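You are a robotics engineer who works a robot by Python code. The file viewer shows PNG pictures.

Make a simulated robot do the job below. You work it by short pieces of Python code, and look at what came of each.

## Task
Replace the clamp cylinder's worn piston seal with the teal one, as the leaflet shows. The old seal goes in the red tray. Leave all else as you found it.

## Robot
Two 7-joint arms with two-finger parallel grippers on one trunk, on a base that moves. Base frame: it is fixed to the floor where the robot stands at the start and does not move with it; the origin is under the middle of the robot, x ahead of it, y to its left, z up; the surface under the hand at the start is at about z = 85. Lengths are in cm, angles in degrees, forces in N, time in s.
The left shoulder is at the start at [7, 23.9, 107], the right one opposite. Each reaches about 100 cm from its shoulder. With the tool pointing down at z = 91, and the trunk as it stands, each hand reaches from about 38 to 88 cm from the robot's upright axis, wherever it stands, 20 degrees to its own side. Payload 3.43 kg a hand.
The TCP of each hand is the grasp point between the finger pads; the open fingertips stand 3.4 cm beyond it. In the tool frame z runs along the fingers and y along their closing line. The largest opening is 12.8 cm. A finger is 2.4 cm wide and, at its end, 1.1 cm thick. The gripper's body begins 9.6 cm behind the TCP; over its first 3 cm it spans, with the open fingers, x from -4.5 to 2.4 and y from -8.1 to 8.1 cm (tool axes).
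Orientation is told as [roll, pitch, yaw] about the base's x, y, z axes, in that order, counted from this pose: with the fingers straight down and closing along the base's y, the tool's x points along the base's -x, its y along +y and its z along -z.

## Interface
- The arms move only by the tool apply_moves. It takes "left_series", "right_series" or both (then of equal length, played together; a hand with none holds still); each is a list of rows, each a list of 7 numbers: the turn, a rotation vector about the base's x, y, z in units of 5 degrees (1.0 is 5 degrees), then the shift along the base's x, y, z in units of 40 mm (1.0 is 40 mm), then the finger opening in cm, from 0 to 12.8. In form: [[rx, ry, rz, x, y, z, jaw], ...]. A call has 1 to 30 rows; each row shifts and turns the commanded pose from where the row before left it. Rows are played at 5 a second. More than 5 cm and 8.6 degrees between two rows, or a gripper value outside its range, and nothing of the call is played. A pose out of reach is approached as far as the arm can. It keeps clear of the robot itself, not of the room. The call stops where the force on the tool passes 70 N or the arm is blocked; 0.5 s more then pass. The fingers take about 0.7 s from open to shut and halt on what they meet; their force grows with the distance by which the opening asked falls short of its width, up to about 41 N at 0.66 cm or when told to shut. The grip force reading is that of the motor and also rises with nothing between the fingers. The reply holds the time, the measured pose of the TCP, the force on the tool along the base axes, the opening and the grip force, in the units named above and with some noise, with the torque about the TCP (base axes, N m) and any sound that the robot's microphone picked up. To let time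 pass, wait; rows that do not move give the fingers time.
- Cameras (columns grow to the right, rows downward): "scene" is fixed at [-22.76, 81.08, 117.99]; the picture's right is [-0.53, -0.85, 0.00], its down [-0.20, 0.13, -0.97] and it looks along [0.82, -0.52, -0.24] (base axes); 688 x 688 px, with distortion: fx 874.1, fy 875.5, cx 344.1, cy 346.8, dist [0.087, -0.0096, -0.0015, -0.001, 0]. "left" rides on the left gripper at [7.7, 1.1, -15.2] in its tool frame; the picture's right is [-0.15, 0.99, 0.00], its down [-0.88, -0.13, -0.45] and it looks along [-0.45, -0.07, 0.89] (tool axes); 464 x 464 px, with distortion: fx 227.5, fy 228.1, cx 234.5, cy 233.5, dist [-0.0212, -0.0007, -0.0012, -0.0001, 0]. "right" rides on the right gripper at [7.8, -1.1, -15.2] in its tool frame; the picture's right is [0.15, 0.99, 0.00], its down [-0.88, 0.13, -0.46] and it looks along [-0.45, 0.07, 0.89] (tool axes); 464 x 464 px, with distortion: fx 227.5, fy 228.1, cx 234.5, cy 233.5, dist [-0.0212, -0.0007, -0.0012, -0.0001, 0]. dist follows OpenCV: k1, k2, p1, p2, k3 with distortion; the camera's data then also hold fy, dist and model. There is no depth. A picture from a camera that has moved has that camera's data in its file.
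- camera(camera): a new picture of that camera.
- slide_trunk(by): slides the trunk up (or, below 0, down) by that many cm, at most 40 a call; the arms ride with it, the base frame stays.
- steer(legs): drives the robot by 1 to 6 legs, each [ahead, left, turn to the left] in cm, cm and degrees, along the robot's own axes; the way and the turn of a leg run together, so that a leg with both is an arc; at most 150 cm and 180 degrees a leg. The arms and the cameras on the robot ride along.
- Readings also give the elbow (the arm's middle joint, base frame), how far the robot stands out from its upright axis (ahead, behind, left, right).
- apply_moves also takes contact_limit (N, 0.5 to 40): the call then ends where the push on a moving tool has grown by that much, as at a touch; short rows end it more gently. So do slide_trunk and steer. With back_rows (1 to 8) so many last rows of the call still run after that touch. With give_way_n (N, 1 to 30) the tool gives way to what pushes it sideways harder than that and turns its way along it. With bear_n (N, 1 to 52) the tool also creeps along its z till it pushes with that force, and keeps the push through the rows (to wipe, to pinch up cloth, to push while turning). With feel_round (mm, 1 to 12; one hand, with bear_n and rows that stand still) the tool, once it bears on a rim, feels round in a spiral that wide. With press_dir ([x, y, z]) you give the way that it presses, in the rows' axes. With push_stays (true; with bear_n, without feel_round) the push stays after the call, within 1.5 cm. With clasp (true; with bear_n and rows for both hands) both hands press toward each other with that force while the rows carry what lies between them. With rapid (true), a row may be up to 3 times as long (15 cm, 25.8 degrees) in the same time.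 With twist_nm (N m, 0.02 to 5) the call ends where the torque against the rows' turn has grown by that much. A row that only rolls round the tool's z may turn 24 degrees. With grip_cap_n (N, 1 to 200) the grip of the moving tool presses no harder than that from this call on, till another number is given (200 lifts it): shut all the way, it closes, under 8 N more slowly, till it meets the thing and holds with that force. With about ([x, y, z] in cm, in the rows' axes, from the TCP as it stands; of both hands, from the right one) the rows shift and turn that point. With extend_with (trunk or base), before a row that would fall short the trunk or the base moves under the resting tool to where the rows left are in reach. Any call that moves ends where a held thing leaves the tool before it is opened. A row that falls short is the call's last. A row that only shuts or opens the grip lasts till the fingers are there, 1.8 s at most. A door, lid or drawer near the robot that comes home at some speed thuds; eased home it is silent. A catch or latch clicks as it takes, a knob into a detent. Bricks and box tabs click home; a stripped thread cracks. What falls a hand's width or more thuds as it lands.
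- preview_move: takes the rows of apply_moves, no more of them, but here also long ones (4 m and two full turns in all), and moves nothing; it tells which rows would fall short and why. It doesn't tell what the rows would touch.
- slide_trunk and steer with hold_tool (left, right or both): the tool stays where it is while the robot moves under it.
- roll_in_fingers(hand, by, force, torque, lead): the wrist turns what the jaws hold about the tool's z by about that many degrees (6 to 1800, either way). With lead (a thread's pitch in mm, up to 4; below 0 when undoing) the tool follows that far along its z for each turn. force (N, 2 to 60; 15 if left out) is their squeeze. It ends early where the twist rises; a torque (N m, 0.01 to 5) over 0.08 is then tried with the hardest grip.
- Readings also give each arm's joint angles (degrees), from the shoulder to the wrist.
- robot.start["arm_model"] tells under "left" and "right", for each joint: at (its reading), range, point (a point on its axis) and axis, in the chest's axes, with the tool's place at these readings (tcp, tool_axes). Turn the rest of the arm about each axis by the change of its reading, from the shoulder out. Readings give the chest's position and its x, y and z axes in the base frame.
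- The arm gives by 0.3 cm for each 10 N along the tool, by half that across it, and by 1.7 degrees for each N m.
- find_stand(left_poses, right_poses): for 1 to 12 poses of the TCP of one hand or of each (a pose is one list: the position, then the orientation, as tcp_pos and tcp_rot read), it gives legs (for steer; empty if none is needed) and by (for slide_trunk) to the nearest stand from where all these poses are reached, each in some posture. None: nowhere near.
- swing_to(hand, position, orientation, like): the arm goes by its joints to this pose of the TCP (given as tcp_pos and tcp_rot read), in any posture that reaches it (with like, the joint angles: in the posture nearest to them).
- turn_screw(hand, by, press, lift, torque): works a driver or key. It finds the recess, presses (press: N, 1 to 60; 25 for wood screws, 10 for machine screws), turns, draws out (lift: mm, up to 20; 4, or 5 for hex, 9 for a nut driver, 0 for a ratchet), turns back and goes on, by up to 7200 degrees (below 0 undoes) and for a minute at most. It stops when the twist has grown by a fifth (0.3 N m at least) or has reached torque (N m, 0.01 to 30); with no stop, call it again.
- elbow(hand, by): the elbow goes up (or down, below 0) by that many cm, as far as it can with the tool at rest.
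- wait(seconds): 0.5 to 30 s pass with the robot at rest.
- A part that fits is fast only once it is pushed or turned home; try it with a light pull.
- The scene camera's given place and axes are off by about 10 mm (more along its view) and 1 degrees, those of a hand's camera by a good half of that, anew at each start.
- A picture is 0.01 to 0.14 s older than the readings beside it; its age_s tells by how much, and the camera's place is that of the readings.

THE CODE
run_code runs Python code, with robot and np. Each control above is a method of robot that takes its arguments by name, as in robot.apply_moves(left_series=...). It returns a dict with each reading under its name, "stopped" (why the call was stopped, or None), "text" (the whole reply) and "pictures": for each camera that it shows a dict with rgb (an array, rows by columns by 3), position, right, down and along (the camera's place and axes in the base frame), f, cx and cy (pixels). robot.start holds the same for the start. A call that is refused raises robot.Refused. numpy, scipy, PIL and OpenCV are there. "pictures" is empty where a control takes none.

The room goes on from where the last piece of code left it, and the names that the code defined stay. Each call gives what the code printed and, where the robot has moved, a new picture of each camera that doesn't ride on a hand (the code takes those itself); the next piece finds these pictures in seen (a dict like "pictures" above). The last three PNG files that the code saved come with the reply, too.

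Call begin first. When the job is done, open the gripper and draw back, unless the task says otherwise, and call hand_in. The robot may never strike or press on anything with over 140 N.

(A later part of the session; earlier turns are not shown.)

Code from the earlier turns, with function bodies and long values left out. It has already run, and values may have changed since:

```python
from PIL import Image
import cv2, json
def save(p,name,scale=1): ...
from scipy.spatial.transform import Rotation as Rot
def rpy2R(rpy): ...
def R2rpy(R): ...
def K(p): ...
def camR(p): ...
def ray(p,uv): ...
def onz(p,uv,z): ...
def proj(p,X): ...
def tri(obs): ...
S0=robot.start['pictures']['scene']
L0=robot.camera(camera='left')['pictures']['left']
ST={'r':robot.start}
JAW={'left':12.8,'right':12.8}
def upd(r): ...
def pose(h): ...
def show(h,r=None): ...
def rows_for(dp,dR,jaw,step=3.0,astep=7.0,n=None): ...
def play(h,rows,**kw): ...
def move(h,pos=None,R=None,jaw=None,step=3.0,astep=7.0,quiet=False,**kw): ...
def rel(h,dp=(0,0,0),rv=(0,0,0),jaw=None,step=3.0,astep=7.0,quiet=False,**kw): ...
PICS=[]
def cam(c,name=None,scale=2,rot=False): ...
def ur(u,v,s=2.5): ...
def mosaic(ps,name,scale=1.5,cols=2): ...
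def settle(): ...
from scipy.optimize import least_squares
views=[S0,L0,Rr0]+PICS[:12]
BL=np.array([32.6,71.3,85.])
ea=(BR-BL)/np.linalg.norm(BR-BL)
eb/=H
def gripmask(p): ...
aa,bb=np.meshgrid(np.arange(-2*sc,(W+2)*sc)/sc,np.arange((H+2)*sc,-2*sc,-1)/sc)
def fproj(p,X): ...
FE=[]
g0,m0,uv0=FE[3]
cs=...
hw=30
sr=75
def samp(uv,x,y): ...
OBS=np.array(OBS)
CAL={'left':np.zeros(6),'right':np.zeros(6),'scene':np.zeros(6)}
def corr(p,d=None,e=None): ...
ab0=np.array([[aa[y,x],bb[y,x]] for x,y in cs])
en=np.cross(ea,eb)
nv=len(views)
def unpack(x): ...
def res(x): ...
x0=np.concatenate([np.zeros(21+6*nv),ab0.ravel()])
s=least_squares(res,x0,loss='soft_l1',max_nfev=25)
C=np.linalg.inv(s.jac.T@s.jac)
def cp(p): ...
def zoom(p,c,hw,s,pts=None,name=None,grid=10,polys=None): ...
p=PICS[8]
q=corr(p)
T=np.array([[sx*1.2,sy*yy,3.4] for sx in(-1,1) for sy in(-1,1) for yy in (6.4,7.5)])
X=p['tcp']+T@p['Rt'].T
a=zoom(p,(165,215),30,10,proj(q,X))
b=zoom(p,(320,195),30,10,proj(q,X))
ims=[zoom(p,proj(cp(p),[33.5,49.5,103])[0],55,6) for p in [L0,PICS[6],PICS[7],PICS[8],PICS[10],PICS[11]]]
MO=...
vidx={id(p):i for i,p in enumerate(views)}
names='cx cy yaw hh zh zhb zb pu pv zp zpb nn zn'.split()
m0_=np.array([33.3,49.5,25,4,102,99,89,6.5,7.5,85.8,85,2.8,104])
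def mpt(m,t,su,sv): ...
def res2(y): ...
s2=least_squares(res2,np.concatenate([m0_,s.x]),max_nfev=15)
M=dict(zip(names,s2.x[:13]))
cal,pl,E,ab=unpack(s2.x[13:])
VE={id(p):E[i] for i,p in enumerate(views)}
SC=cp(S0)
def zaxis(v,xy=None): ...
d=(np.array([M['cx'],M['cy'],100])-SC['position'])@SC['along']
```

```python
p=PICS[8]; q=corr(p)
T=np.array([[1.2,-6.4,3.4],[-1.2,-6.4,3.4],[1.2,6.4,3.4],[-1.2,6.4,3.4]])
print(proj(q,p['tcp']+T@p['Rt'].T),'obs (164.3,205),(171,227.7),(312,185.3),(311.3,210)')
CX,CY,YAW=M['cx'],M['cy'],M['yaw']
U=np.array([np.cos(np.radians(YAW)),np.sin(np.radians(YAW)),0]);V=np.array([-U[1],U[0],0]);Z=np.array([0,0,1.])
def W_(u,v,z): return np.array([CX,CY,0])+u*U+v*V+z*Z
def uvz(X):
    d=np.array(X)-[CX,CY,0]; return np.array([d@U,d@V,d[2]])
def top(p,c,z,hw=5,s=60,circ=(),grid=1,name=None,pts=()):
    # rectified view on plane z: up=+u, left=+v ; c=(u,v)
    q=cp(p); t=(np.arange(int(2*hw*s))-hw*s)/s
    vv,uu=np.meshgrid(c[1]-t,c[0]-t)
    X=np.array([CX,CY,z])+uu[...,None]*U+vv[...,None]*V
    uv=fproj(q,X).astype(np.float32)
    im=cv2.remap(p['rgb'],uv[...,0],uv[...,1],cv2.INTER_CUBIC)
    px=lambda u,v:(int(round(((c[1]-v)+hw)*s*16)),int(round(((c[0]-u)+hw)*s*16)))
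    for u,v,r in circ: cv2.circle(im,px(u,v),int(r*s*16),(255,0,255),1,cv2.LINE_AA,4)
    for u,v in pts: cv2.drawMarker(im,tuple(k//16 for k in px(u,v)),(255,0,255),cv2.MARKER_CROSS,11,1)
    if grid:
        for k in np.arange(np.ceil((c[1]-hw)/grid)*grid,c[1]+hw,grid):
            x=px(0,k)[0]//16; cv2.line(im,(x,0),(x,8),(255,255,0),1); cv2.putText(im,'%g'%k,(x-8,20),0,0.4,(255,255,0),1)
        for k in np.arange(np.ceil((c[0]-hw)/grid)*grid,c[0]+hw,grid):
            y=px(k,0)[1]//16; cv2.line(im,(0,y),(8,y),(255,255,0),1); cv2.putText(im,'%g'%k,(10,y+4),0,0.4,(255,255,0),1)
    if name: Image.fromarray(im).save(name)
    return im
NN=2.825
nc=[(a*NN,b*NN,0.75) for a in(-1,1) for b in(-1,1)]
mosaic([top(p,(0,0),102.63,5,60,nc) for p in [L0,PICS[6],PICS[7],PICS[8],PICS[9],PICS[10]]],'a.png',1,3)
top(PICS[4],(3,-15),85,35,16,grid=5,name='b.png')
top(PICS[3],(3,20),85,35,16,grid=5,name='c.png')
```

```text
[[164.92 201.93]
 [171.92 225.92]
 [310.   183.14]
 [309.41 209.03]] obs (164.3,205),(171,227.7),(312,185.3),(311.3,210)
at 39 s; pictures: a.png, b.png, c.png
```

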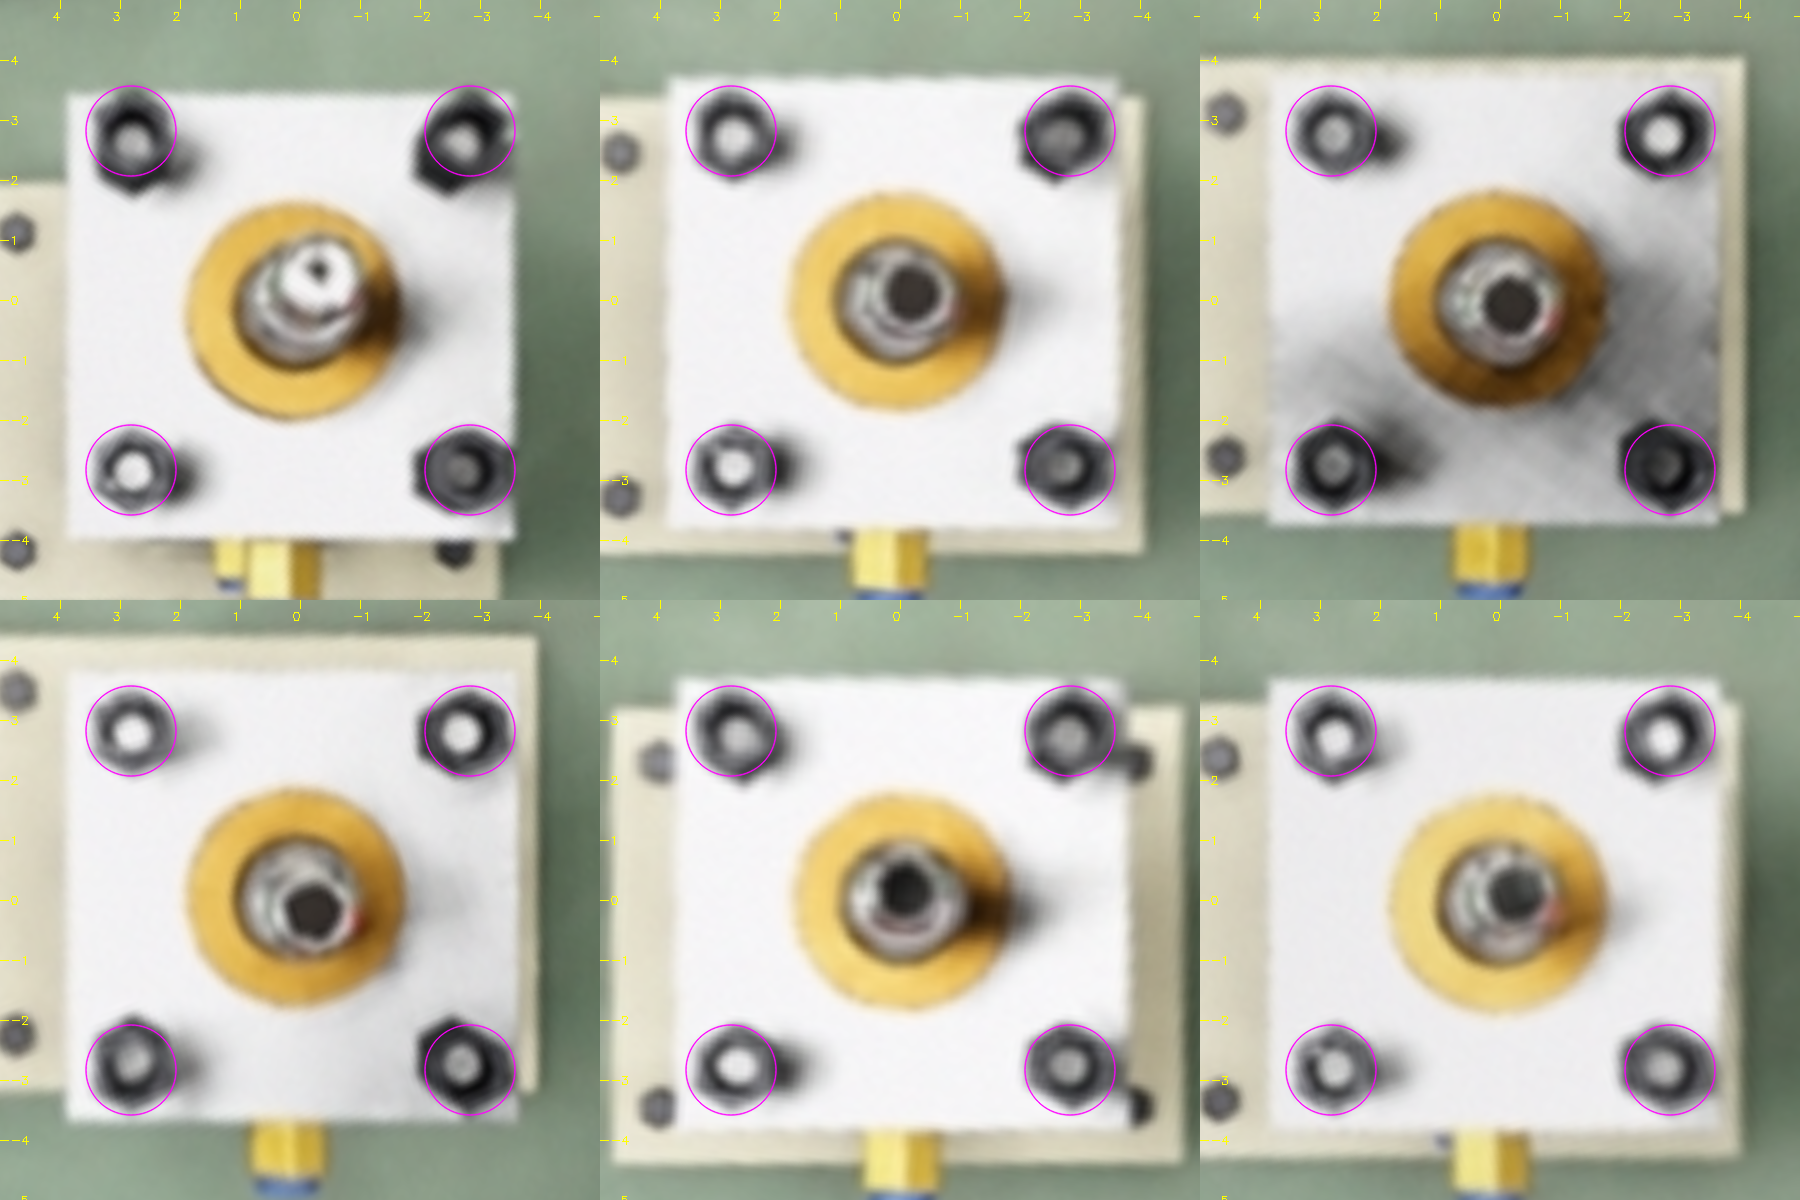

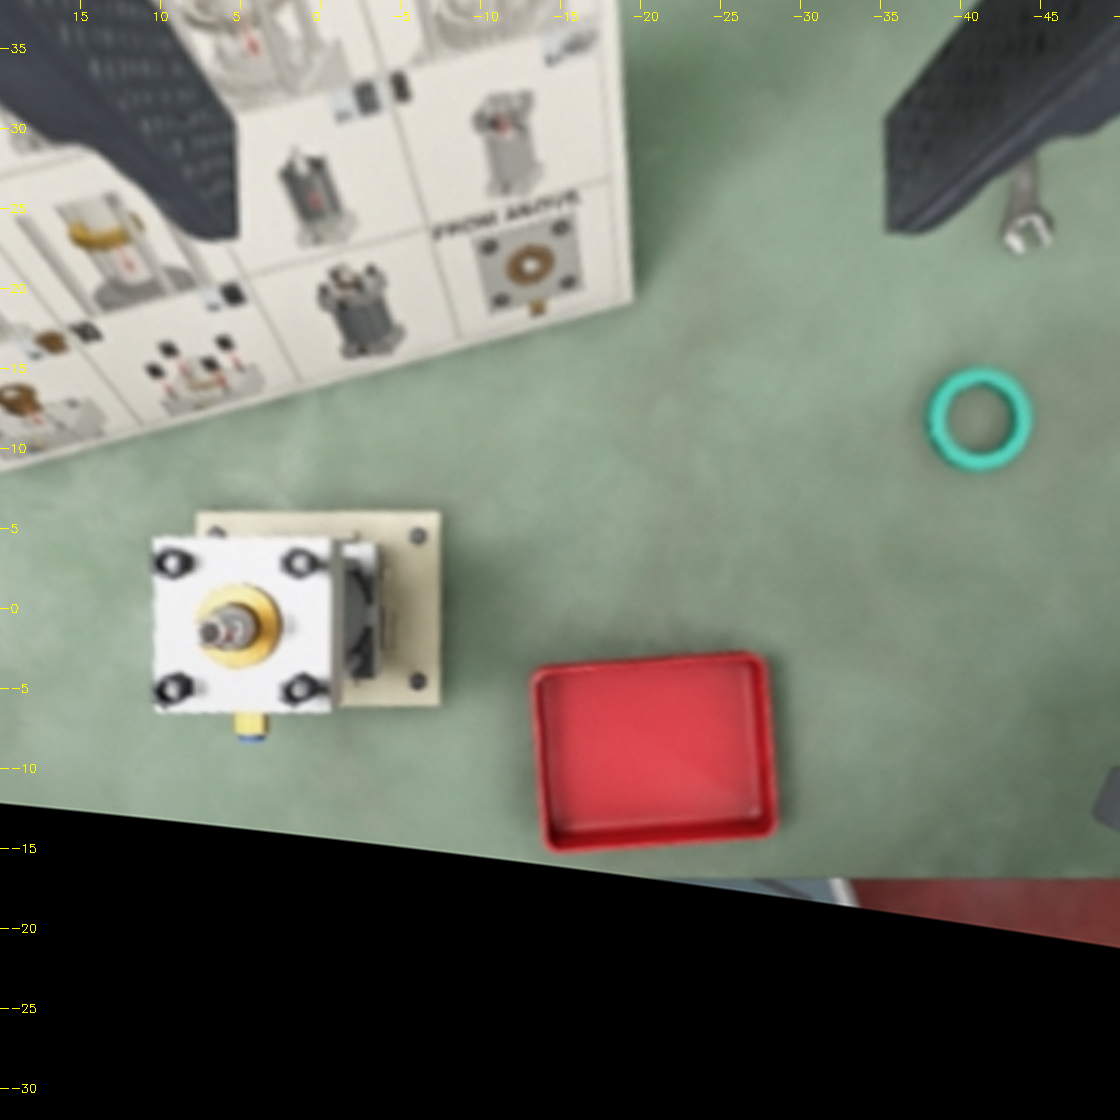

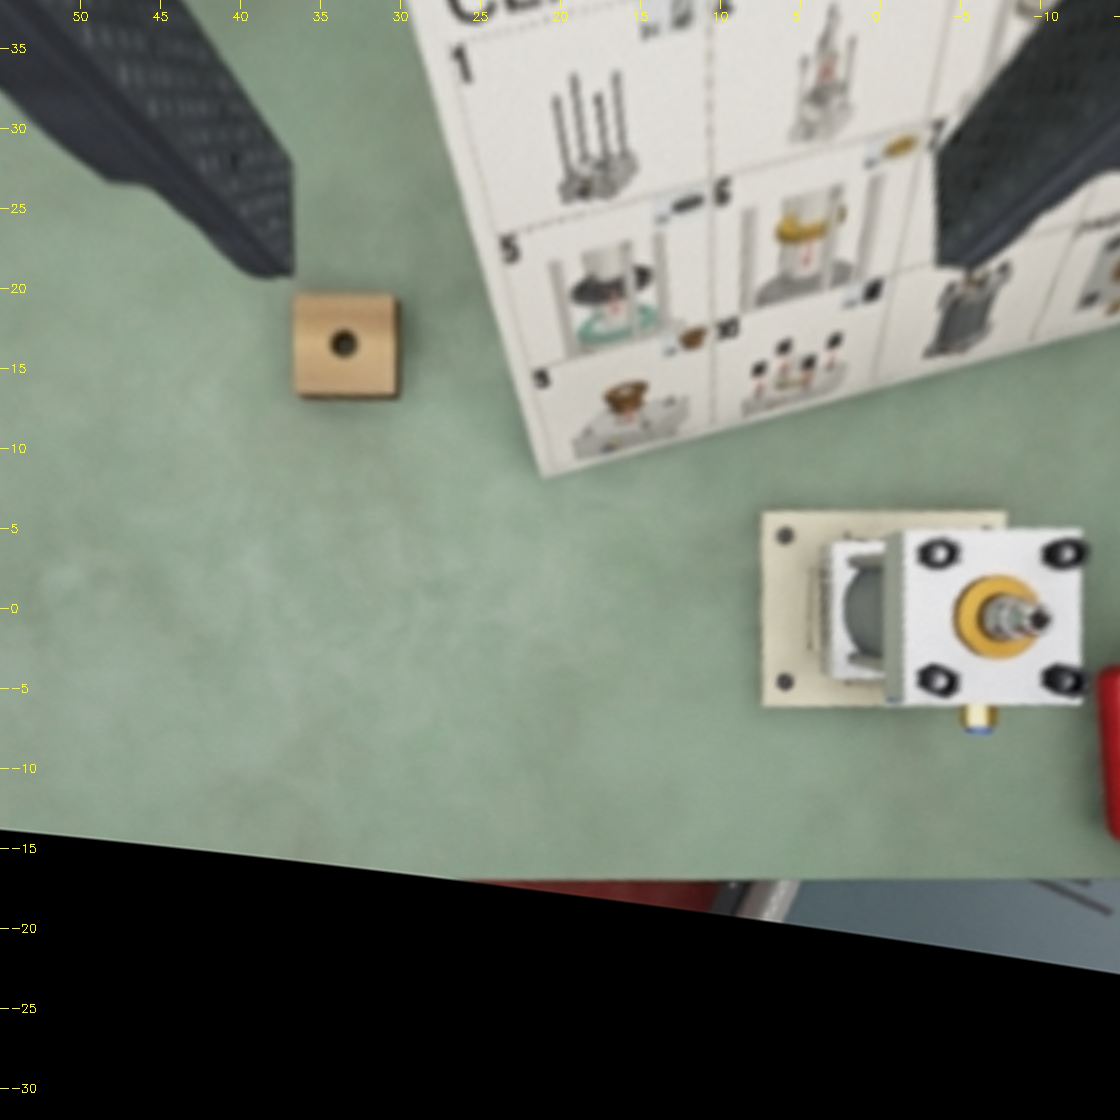

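```python
def goto(h,pos,R=None,jaw=None,tol=0.04,it=3,step=3.0,quiet=False,**kw):
    if R is None: R=[0,0,YAW]
    if np.shape(R)==(3,): R=rpy2R(R)
    r=move(h,pos,R,jaw,step=step,quiet=True,**kw)
    for i in range(it):
        if r['stopped']: break
        p,Rc=pose(h); ea_=np.degrees(Rot.from_matrix(R@Rc.T).magnitude())
        if np.linalg.norm(p-pos)<tol and ea_<0.25: break
        r=move(h,pos,R,quiet=True,**kw)
    if not quiet: st(h)
    return r
def st(h='left'):
    r=ST['r']; F=np.array(r[h+'_contact_force']);T=np.array(r[h+'_torque']); rp=r[h+'_tcp_rot']
    print('uvz',uvz(r[h+'_tcp_pos']),'rot',rp[0],rp[1],round(rp[2]-YAW,1),'Fuvz',np.array([F@U,F@V,F[2]]).round(1),'T',np.array([T@U,T@V,T[2]]).round(2),'w',r[h+'_grip_width'],'gf',r[h+'_finger_force'],'stop',r['stopped'],'t',r['time_s'])
    for ln in r['text'].split('\n'):
        if any(k in ln.lower() for k in ['sound','heard','micro','thud','click','crack','short']): print('   >>',ln)
def scn(name='s.png',c=(290,400),hw=160,s=3,pts=None):
    p=cam('scene'); zoom(p,c,hw,s,name=name,grid=20,pts=pts); return p
VE_SC=VE[id(S0)]
move('left',W_(-NN,NN,114),[0,0,YAW],jaw=3.0)
goto('left',W_(-NN,NN,108))
settle();st()
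print(ST['r']['text'])
p=cam('left'); q=cp(p)
top(p,(0,0),102.63,6,70,nc,name='a.png')
zoom(p,(232,200),100,5,name='b.png')
```

```text
left pos [30.83, 49.33, 114.05] rot [-0.1, 0.0, 24.5] F [0.3, 0.1, -0.5] T [-0.02, -0.01, 0.03] w 2.99 gf 0.1 stop None t 40.1
uvz [ -2.73   2.66 108.29] rot 0.0 -0.1 0.4 Fuvz [-0.1  0.4 -0.3] T [0.02 0.02 0.  ] w 2.99 gf 0.1 stop None t 43.6
uvz [ -2.74   2.61 108.27] rot 0.0 -0.1 0.4 Fuvz [-0.9  0.4 -0.1] T [-0.01  0.02  0.02] w 2.99 gf 0.1 stop None t 44.1
time_s: 44.1
left_tcp_pos: [31.13, 49.09, 108.27]
left_tcp_rot: [0.0, -0.1, 25.0]
left_contact_force: [-1.0, 0.0, -0.1]
left_mean force: [-0.04, -0.07, -0.03]
left_torque: [-0.02, 0.01, 0.02]
left_grip_width: 2.99
left_finger_force: 0.1
left_joint angles: [29.3, 118.1, -4.7, 123.9, 125.3, -97.0, 52.6]
left_elbow: [-0.1, 61.79, 126.07]
right_tcp_pos: [60.05, 7.9, 118.07]
right_tcp_rot: [-0.3, -10.2, 24.9]
right_contact_force: [0.8, 0.5, -0.8]
right_mean force: [-0.52, 0.33, 0.13]
right_torque: [-0.04, -0.04, 0.01]
right_grip_width: 12.8
right_finger_force: 0.0
right_joint angles: [120.6, 3.3, -81.9, 69.3, -71.3, 101.7, -134.3]
right_elbow: [43.64, -23.16, 129.53]
trunk travel left (down, up): [-55.0, 39.0]
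robot x, y, heading: [-0.03, 0.01, -0.4]
stands out: [64.8, 29.9, 70.8, 30.7]
chest position: [0.38, 0.18, 107.04]
chest axes: [[1.0, 0.0, -0.0028], [0.0, 1.0, -0.0021], [0.0028, 0.0021, 1.0]]
at 44 s; pictures: scene, a.png, b.png
```

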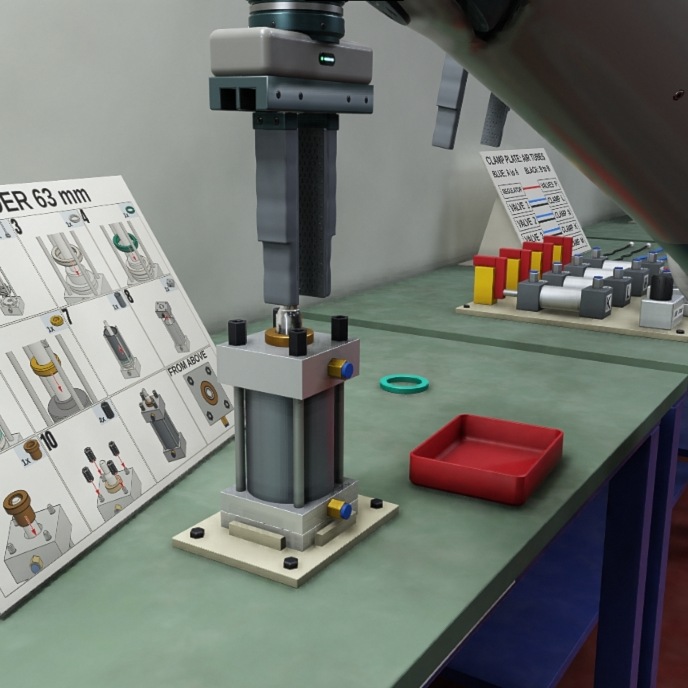

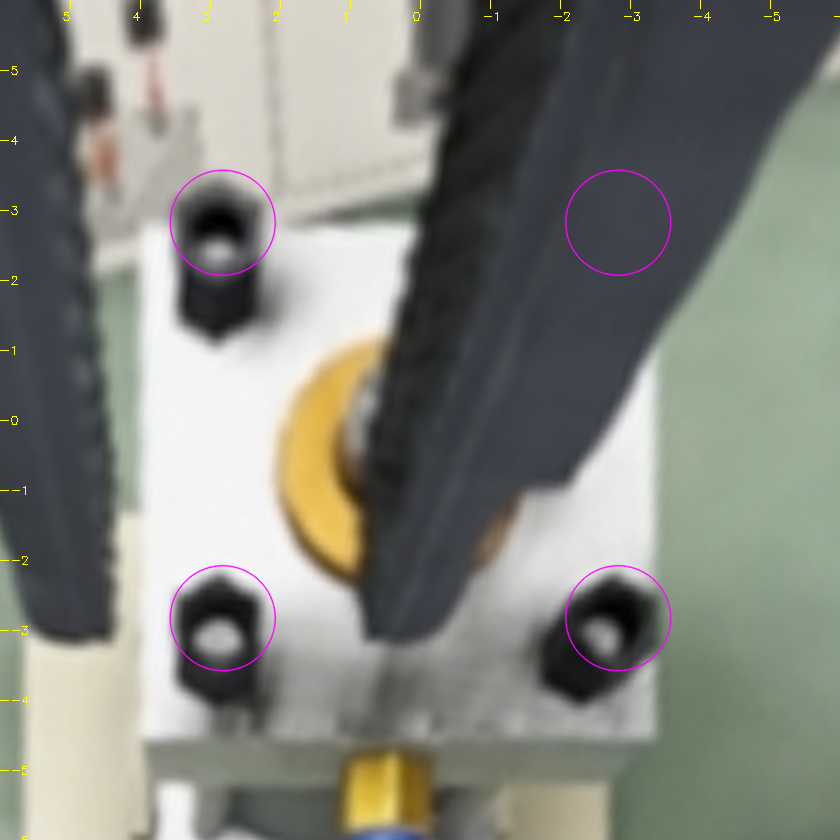

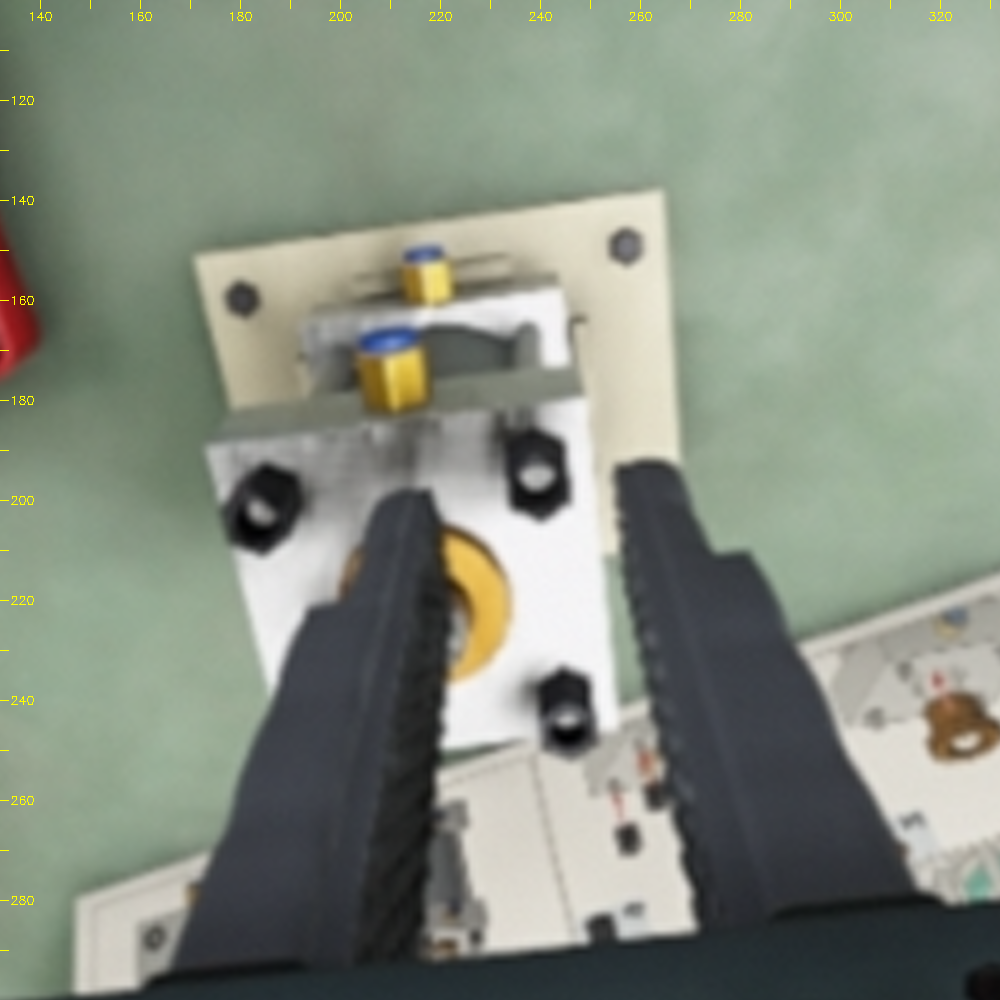

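```python
for dp in [(0,0,0),(0,0,0),(0,0,0.1),(0,0,0.1),(0,0,0.1),(0,0,-0.1),(0,0,-0.1),(0,0,-0.1),(0,0.2,0),(0,0.2,0),(0,-0.2,0),(0,-0.2,0),(0,0,1),(0,0,-1)]:
    rel('left',dp[0]*U+dp[1]*V+dp[2]*Z,quiet=True); print(dp,uvz(ST['r']['left_tcp_pos']),ST['r']['left_tcp_rot'],ST['r']['left_joint angles'],ST['r']['chest position'],ST['r']['time_s'])
```

```text
(0, 0, 0) [ -2.74   2.61 108.27] [0.0, -0.1, 25.0] [29.3, 118.1, -4.7, 123.9, 125.3, -97.1, 52.6] [0.38, 0.18, 107.04] 44.4
(0, 0, 0) [ -2.75   2.62 108.28] [0.0, -0.1, 25.0] [29.3, 118.1, -4.7, 123.9, 125.3, -97.1, 52.6] [0.38, 0.18, 107.04] 44.7
(0, 0, 0.1) [ -2.74   2.61 108.28] [0.0, -0.1, 25.0] [29.3, 118.1, -4.7, 123.9, 125.3, -97.1, 52.6] [0.38, 0.18, 107.04] 45.0
(0, 0, 0.1) [ -2.75   2.66 108.29] [-0.1, -0.2, 25.0] [29.2, 118.1, -4.5, 123.8, 125.4, -97.1, 52.5] [0.38, 0.18, 107.04] 45.5
(0, 0, 0.1) [ -2.77   2.86 108.42] [0.0, -0.1, 25.0] [29.1, 118.3, -4.3, 123.6, 125.5, -97.2, 52.4] [0.38, 0.18, 107.04] 46.2
(0, 0, -0.1) [ -2.59   2.68 108.27] [0.0, -0.1, 25.0] [29.1, 118.2, -4.4, 123.6, 125.4, -97.1, 52.4] [0.38, 0.19, 107.04] 46.8
(0, 0, -0.1) [ -2.72   2.66 108.2 ] [0.0, -0.1, 25.0] [29.1, 118.1, -4.5, 123.8, 125.3, -97.0, 52.5] [0.38, 0.18, 107.03] 47.4
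(0, 0, -0.1) [ -2.72   2.66 108.18] [0.0, -0.1, 25.0] [29.1, 118.1, -4.5, 123.8, 125.3, -97.0, 52.5] [0.38, 0.18, 107.04] 47.6
(0, 0.2, 0) [ -2.72   2.83 108.13] [0.0, -0.1, 25.0] [29.6, 118.0, -4.9, 123.8, 125.3, -97.2, 52.4] [0.37, 0.19, 107.04] 48.2
(0, 0.2, 0) [ -2.76   3.1  108.18] [0.0, -0.1, 25.0] [30.0, 117.9, -5.3, 123.7, 125.1, -97.4, 52.1] [0.37, 0.19, 107.04] 48.8
(0, -0.2, 0) [ -2.75   2.88 108.25] [0.2, -0.1, 25.0] [29.6, 118.1, -4.9, 123.7, 125.3, -97.2, 52.3] [0.38, 0.18, 107.04] 49.4
(0, -0.2, 0) [ -2.75   2.56 108.31] [0.2, -0.1, 25.0] [29.1, 118.2, -4.5, 123.8, 125.4, -97.0, 52.5] [0.38, 0.18, 107.04] 50.0
(0, 0, 1) [ -2.82   2.55 109.15] [0.2, -0.1, 25.0] [28.3, 119.0, -3.1, 122.8, 126.4, -97.5, 52.0] [0.37, 0.16, 107.03] 50.6
(0, 0, -1) [ -2.69   2.57 108.3 ] [0.0, -0.2, 24.9] [29.0, 118.2, -4.5, 123.7, 125.4, -97.0, 52.4] [0.38, 0.2, 107.04] 51.3
at 51 s; pictures: scene
```

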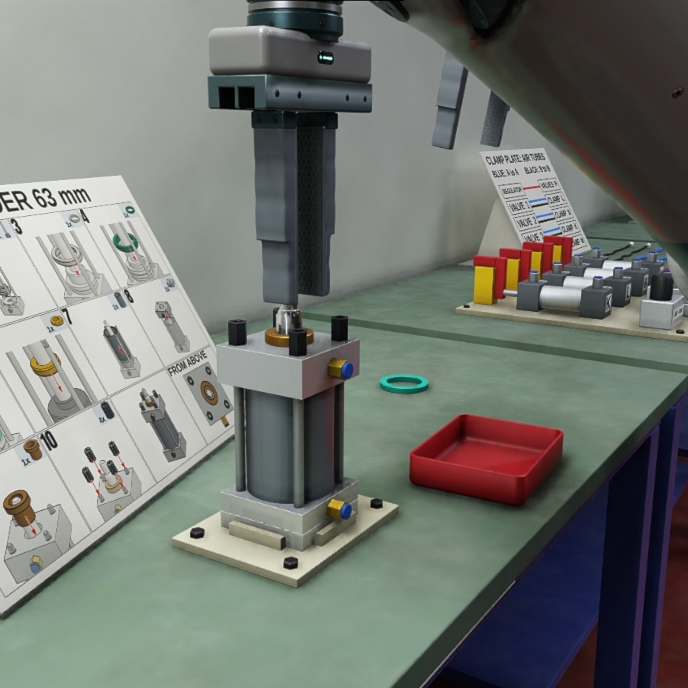

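```python
def goto(h,pos,R=None,jaw=None,tol=0.07,atol=0.35,it=7,step=3.0,quiet=False,first=True,gain=0.45,**kw):
    pos=np.array(pos,float)
    if R is None: R=0
    if np.isscalar(R): R=[0,0,YAW+R]
    if np.shape(R)==(3,): R=rpy2R(R)
    r=ST['r']
    if first: r=move(h,pos,R,jaw,step=step,quiet=True,**kw)
    n=0
    for i in range(it):
        if r['stopped'] and (first or i): break
        p,Rc=pose(h); rv=Rot.from_matrix(R@Rc.T).as_rotvec(degrees=True); e=pos-p
        if np.linalg.norm(e[:2])<tol and abs(e[2])<1.5*tol and np.linalg.norm(rv)<atol: break
        r=rel(h,e*gain,rv*gain,quiet=True,**kw); n+=1
    if not quiet: print('it',n,end=' '); st(h)
    return r
def grip(h,jaw,n=1,**kw):
    JAW[h]=jaw
    r=play(h,[[0,0,0,0,0,0,jaw]]*n,**kw); st(h); return r
def meanF(h='left',t=0.6):
    r=upd(robot.wait(seconds=t)); F=np.array(r[h+'_mean force']); return np.array([F@U,F@V,F[2]])
goto('left',W_(-NN,NN,106.8),jaw=2.4)
goto('left',W_(-NN,NN,105.2))
print(meanF())
scn('a.png',(290,320),70,6)
grip('left',0,3,grip_cap_n=15); print(meanF())
scn('b.png',(290,320),70,6)
p=cam('left');zoom(p,(232,210),60,7,name='c.png');
```

```text
it 5 uvz [ -2.82   2.8  106.71] rot -0.3 0.1 -0.0 Fuvz [ 0.4  1.4 -0.1] T [ 0.01 -0.02  0.02] w 2.4 gf 0.1 stop None t 54.9
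it 7 uvz [ -2.78   2.84 105.11] rot 0.1 0.3 0.1 Fuvz [-0.6  0.1 -0.8] T [-0.02 -0.    0.  ] w 2.4 gf 0.1 stop None t 59.3
[0.18 0.26 0.25]
uvz [ -2.79   2.89 105.1 ] rot 0.4 0.4 0.1 Fuvz [0.7 2.4 0.6] T [ 0.14 -0.01  0.02] w 1.25 gf 12.8 stop None t 61.5
[0.67 2.06 0.27]
at 62 s; pictures: scene, a.png, b.png, c.png
```

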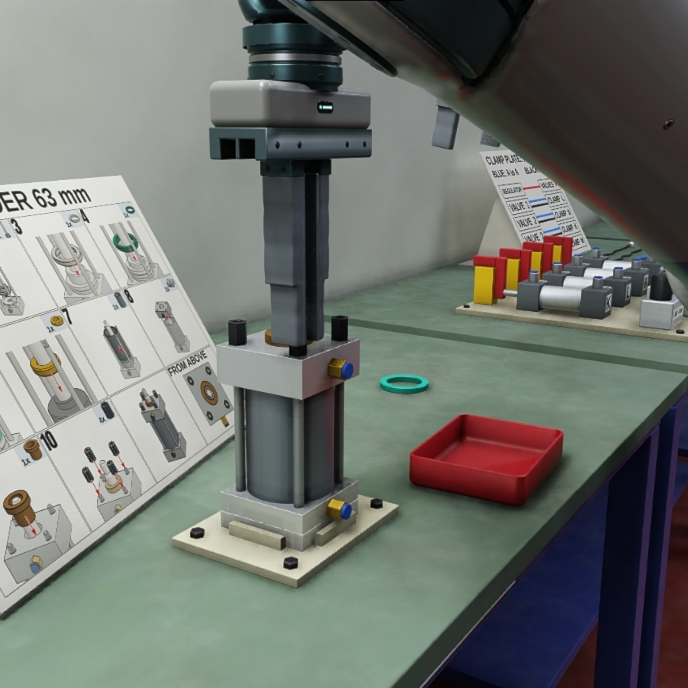

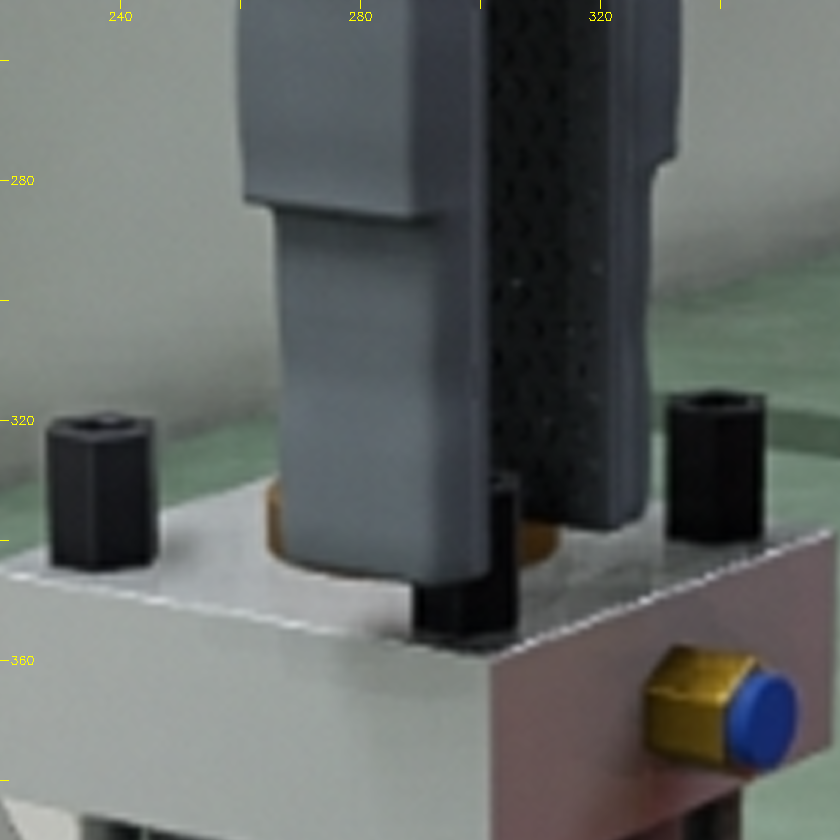

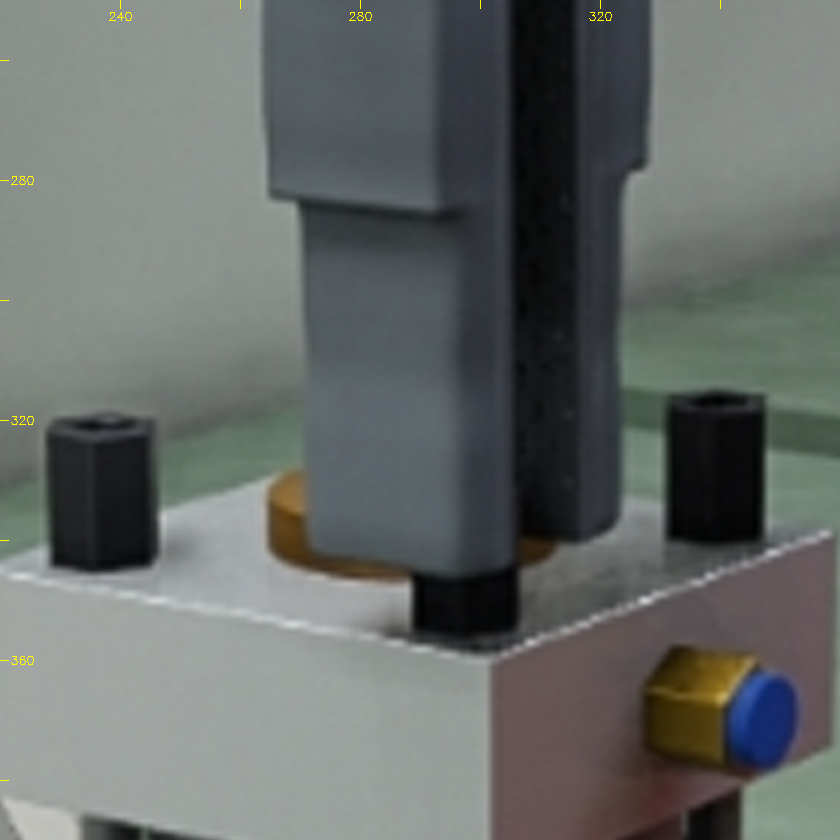

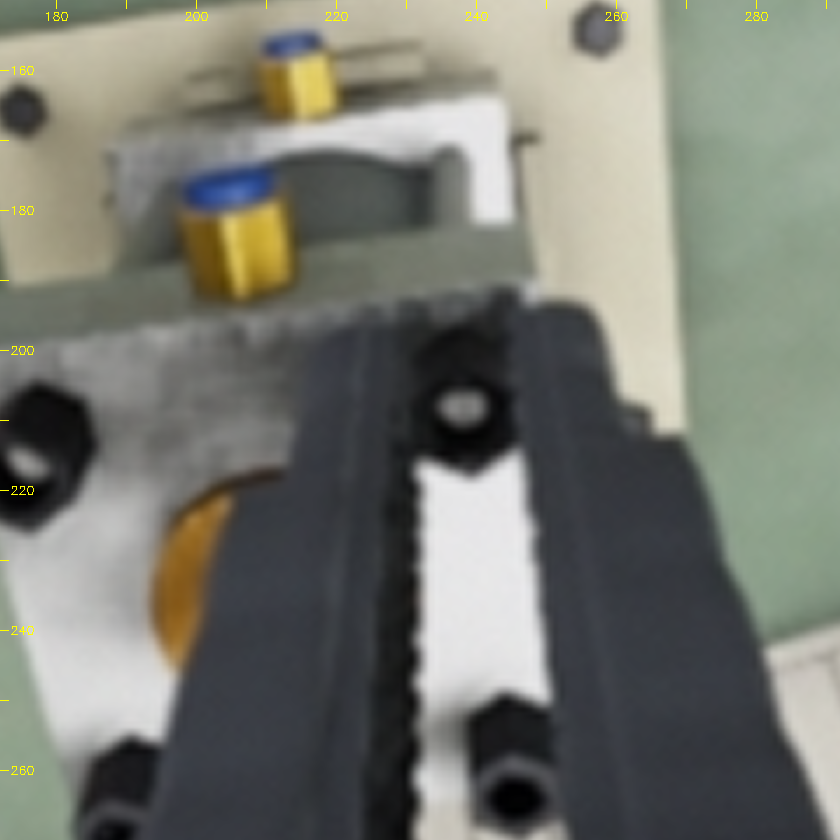

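```python
grip('left',0,2,grip_cap_n=200)
for i in range(10):
    r=rel('left',(0,0,0),(0,0,2 if i<6 else 6),quiet=True,twist_nm=1.2); st()
    if r['stopped']: break
scn('b.png',(290,320),70,6);
```

```text
uvz [ -2.8    2.89 105.1 ] rot 0.3 0.3 0.2 Fuvz [1.  2.3 0. ] T [ 0.04 -0.11  0.  ] w 1.2 gf 37.9 stop None t 62.7
uvz [ -2.82   2.88 105.1 ] rot 0.2 0.3 1.8 Fuvz [ 0.5  2.6 -0.1] T [ 0.08 -0.   -0.12] w 1.2 gf 37.8 stop None t 63.3
uvz [ -2.82   2.88 105.1 ] rot 0.2 0.5 3.8 Fuvz [0.6 3.  0. ] T [ 0.   -0.04 -0.15] w 1.2 gf 38.0 stop None t 63.9
uvz [ -2.81   2.87 105.1 ] rot 0.2 0.5 5.6 Fuvz [-2.1  1.1 -0.1] T [ 0.01  0.02 -0.14] w 1.2 gf 37.6 stop None t 64.5
uvz [ -2.81   2.87 105.1 ] rot 0.4 0.4 7.8 Fuvz [-2.   1.9  0.8] T [-0.    0.11 -0.1 ] w 1.2 gf 38.3 stop None t 65.1
uvz [ -2.8    2.87 105.1 ] rot 0.2 0.5 9.6 Fuvz [-2.4  0.9  0.2] T [-0.03 -0.01 -0.1 ] w 1.2 gf 37.6 stop None t 65.6
uvz [ -2.81   2.87 105.1 ] rot 0.4 0.2 11.8 Fuvz [-3.3  1.1  0.8] T [-0.08  0.09 -0.1 ] w 1.2 gf 38.2 stop None t 66.2
uvz [ -2.82   2.87 105.1 ] rot 0.2 0.2 17.9 Fuvz [-0.5  3.   0.3] T [-0.02 -0.01 -0.11] w 1.2 gf 38.2 stop None t 66.8
uvz [ -2.82   2.88 105.1 ] rot 0.3 0.3 23.9 Fuvz [-3.3  0.4 -0.2] T [ 0.01 -0.02 -0.11] w 1.2 gf 38.0 stop None t 67.5
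uvz [ -2.82   2.87 105.1 ] rot 0.0 0.3 29.7 Fuvz [-0.7  2.3  0.5] T [ 0.04 -0.04 -0.09] w 1.2 gf 38.0 stop None t 68.3
uvz [ -2.81   2.87 105.1 ] rot 0.1 0.3 35.9 Fuvz [-1.6  0.4 -0.1] T [ 0.02 -0.06 -0.07] w 1.2 gf 38.5 stop None t 69.0
at 69 s; pictures: scene, b.png
```

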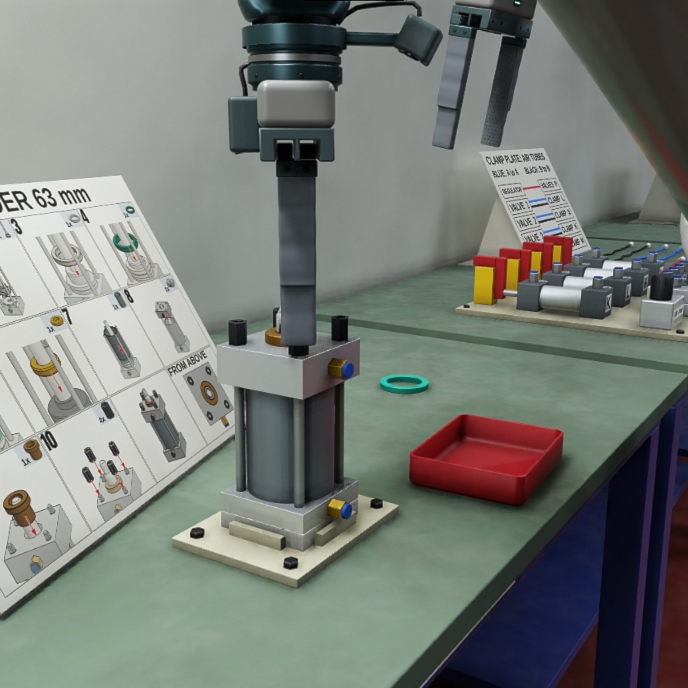

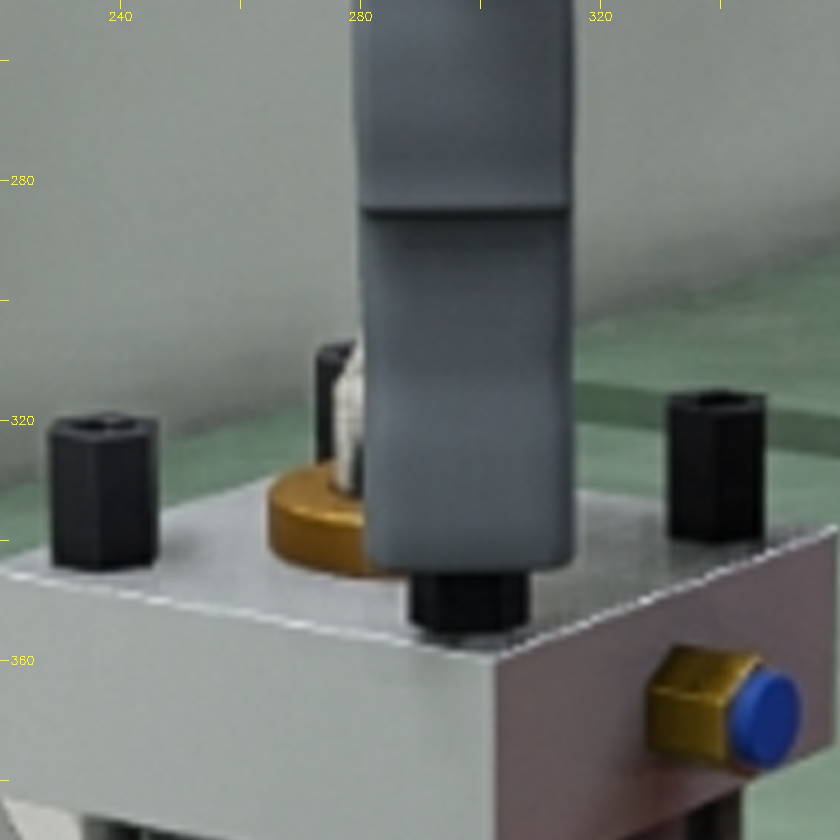

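```python
for i in range(4):
    r=rel('left',(0,0,0.125*21/360),(0,0,21),quiet=True,twist_nm=1.2); st()
r=upd(robot.roll_in_fingers(hand='left',by=-360,force=20,lead=-1.25)); print(r['text']); st()
scn('b.png',(290,320),70,6);
```

```text
uvz [ -2.81   2.87 105.11] rot 0.2 0.3 57.0 Fuvz [-2.3 -0.5 -0.4] T [ 0.08 -0.02 -0.02] w 1.2 gf 37.7 stop None t 70.3
uvz [ -2.75   2.86 105.14] rot 0.5 0.1 78.2 Fuvz [-3.2  3.2 -0.6] T [ 0.15  0.03 -0.01] w 1.2 gf 37.5 stop None t 71.6
uvz [ -2.82   2.83 105.13] rot 0.3 -0.2 99.2 Fuvz [-2.8  3.7  0.2] T [ 0.04 -0.02  0.01] w 1.2 gf 37.9 stop None t 72.9
uvz [ -2.81   2.84 105.13] rot 0.4 -0.2 120.2 Fuvz [-2.4  3.9  0.4] T [ 0.04 -0.01 -0.03] w 1.2 gf 38.0 stop None t 74.2
time_s: 103.1
left_tcp_pos: [30.96, 49.1, 105.3]
left_tcp_rot: [0.4, -0.3, 144.7]
left_contact_force: [0.7, 0.7, 0.2]
left_mean force: [-0.09, 0.32, -0.03]
left_torque: [-0.01, 0.01, 0.02]
left_grip_width: 2.12
left_finger_force: 0.1
left_joint angles: [19.6, 142.8, -22.2, 126.6, 135.3, -68.5, 152.1]
left_elbow: [-1.38, 50.75, 139.56]
right_tcp_pos: [60.05, 7.9, 118.07]
right_tcp_rot: [-0.2, -10.1, 24.9]
right_contact_force: [0.4, 0.4, 0.3]
right_mean force: [-0.06, -0.18, 0.0]
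right_torque: [0.02, 0.0, 0.0]
right_grip_width: 12.8
right_finger_force: 0.1
right_joint angles: [120.7, 3.3, -81.9, 69.2, -71.3, 101.7, -134.4]
right_elbow: [43.6, -23.07, 128.9]
trunk travel left (down, up): [-55.0, 39.0]
robot x, y, heading: [-0.03, 0.01, -0.4]
stands out: [64.8, 29.9, 58.9, 30.7]
chest position: [0.33, 0.2, 106.96]
chest axes: [[1.0, 0.0, -0.0028], [0.0, 1.0, -0.0018], [0.0028, 0.0018, 1.0]]
fingers rolled: -360.0
strokes: 3
uvz [ -2.89   2.69 105.3 ] rot 0.4 -0.3 120.1 Fuvz [0.9 0.3 0.2] T [-0.    0.01  0.02] w 2.12 gf 0.1 stop None t 103.1
at 103 s; pictures: scene, b.png
```

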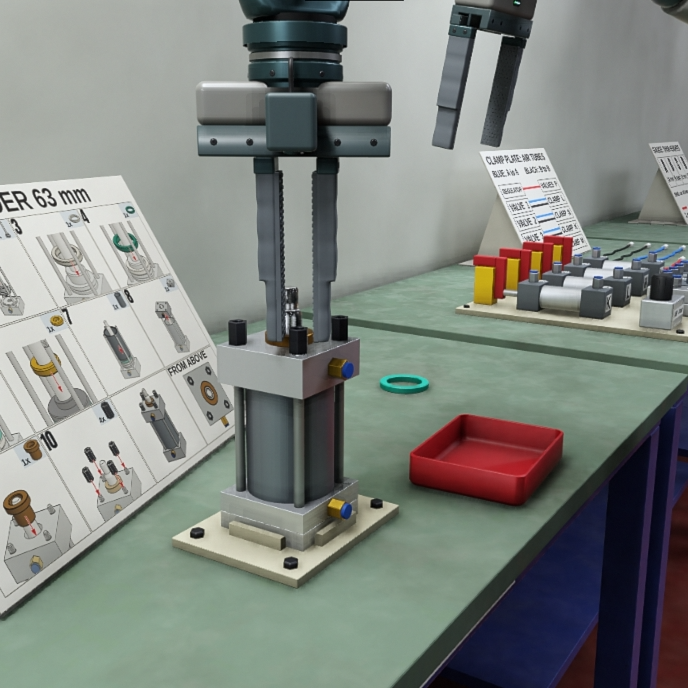

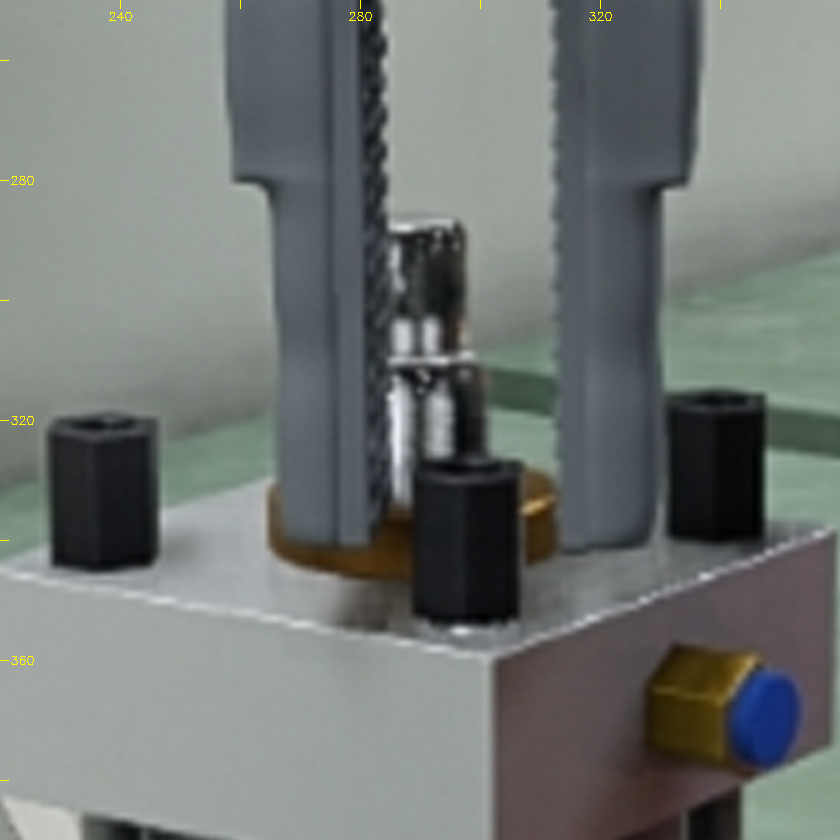

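```python
import time
t0=time.time()
def roll(by,**kw):
    r=upd(robot.roll_in_fingers(hand='left',by=by,**kw)); JAW['left']=r['left_grip_width'] if r['left_finger_force']<3 else 0
    L=r['text'].split('\n'); i=[k for k,l in enumerate(L) if l.startswith('chest axes')][0]
    print([l for l in L[:3] if not l.startswith(('time_s','left_'))],L[i+1:]); st(); return r
r=roll(-1440,force=20,lead=-1.25)
print(time.time()-t0)
scn('b.png',(290,320),70,6);
```

```text
[] ['fingers rolled: -900.0', 'strokes: 6']
uvz [ -2.84   2.77 105.75] rot 1.3 -0.8 120.9 Fuvz [ 0.4  0.7 -0.2] T [0.01 0.03 0.01] w 2.12 gf 0.1 stop None t 168.4
92.39360356330872
at 168 s; pictures: scene, b.png
```

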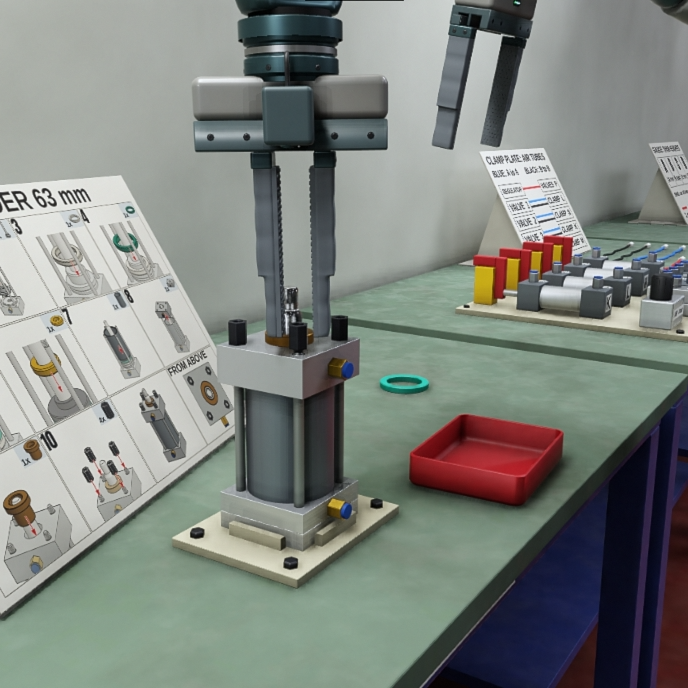

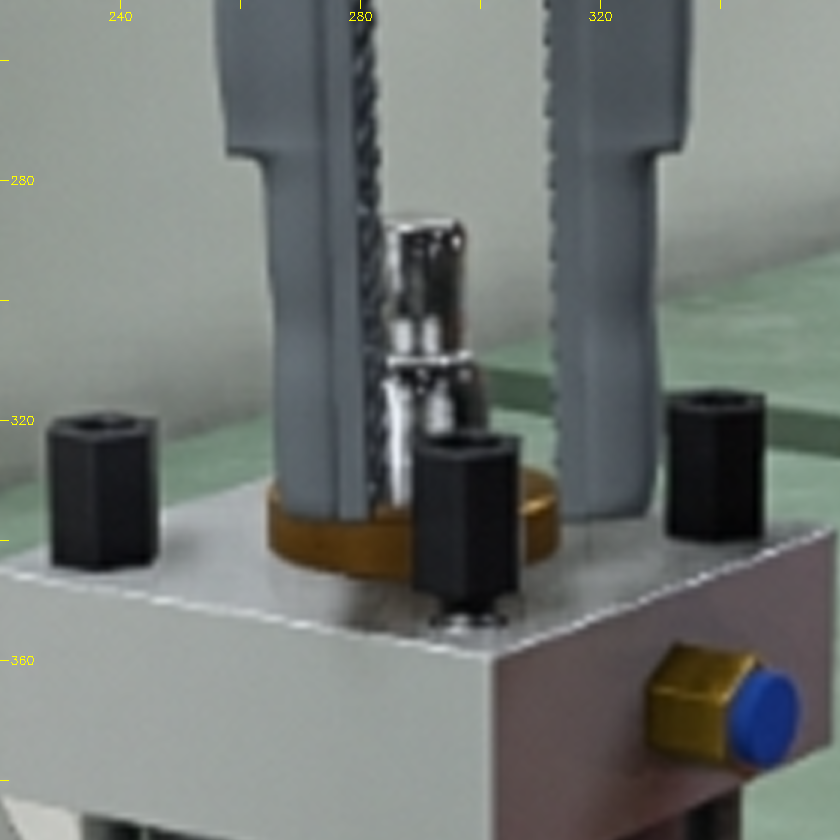

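```python
tot=1380
for k in range(5):
    goto('left',W_(-2.82,2.84,105.15+tot/360*0.125),120,jaw=2.2,it=4)
    r=roll(-360,force=20,lead=-1.25); tot+=-r.get('fingers rolled',-360)
    if r['left_finger_force']>3 or r['stopped']: break
print(tot)
scn('b.png',(290,320),70,6);
```

```text
it 0 uvz [ -2.86   2.88 105.58] rot -0.2 0.1 120.3 Fuvz [-1.4  0.8 -0.3] T [-0.02 -0.    0.  ] w 2.12 gf 0.2 stop None t 169.1
[] ['fingers rolled: -180.0', 'strokes: 2', 'stopped: it has come off its thread and is still held']
uvz [ -2.84   2.91 106.01] rot 0.1 -0.3 120.1 Fuvz [0.4 0.5 0.4] T [0.   0.   0.03] w 1.24 gf 19.6 stop it has come off its thread and is still held t 184.4
1560.0
at 184 s; pictures: scene, b.png
```

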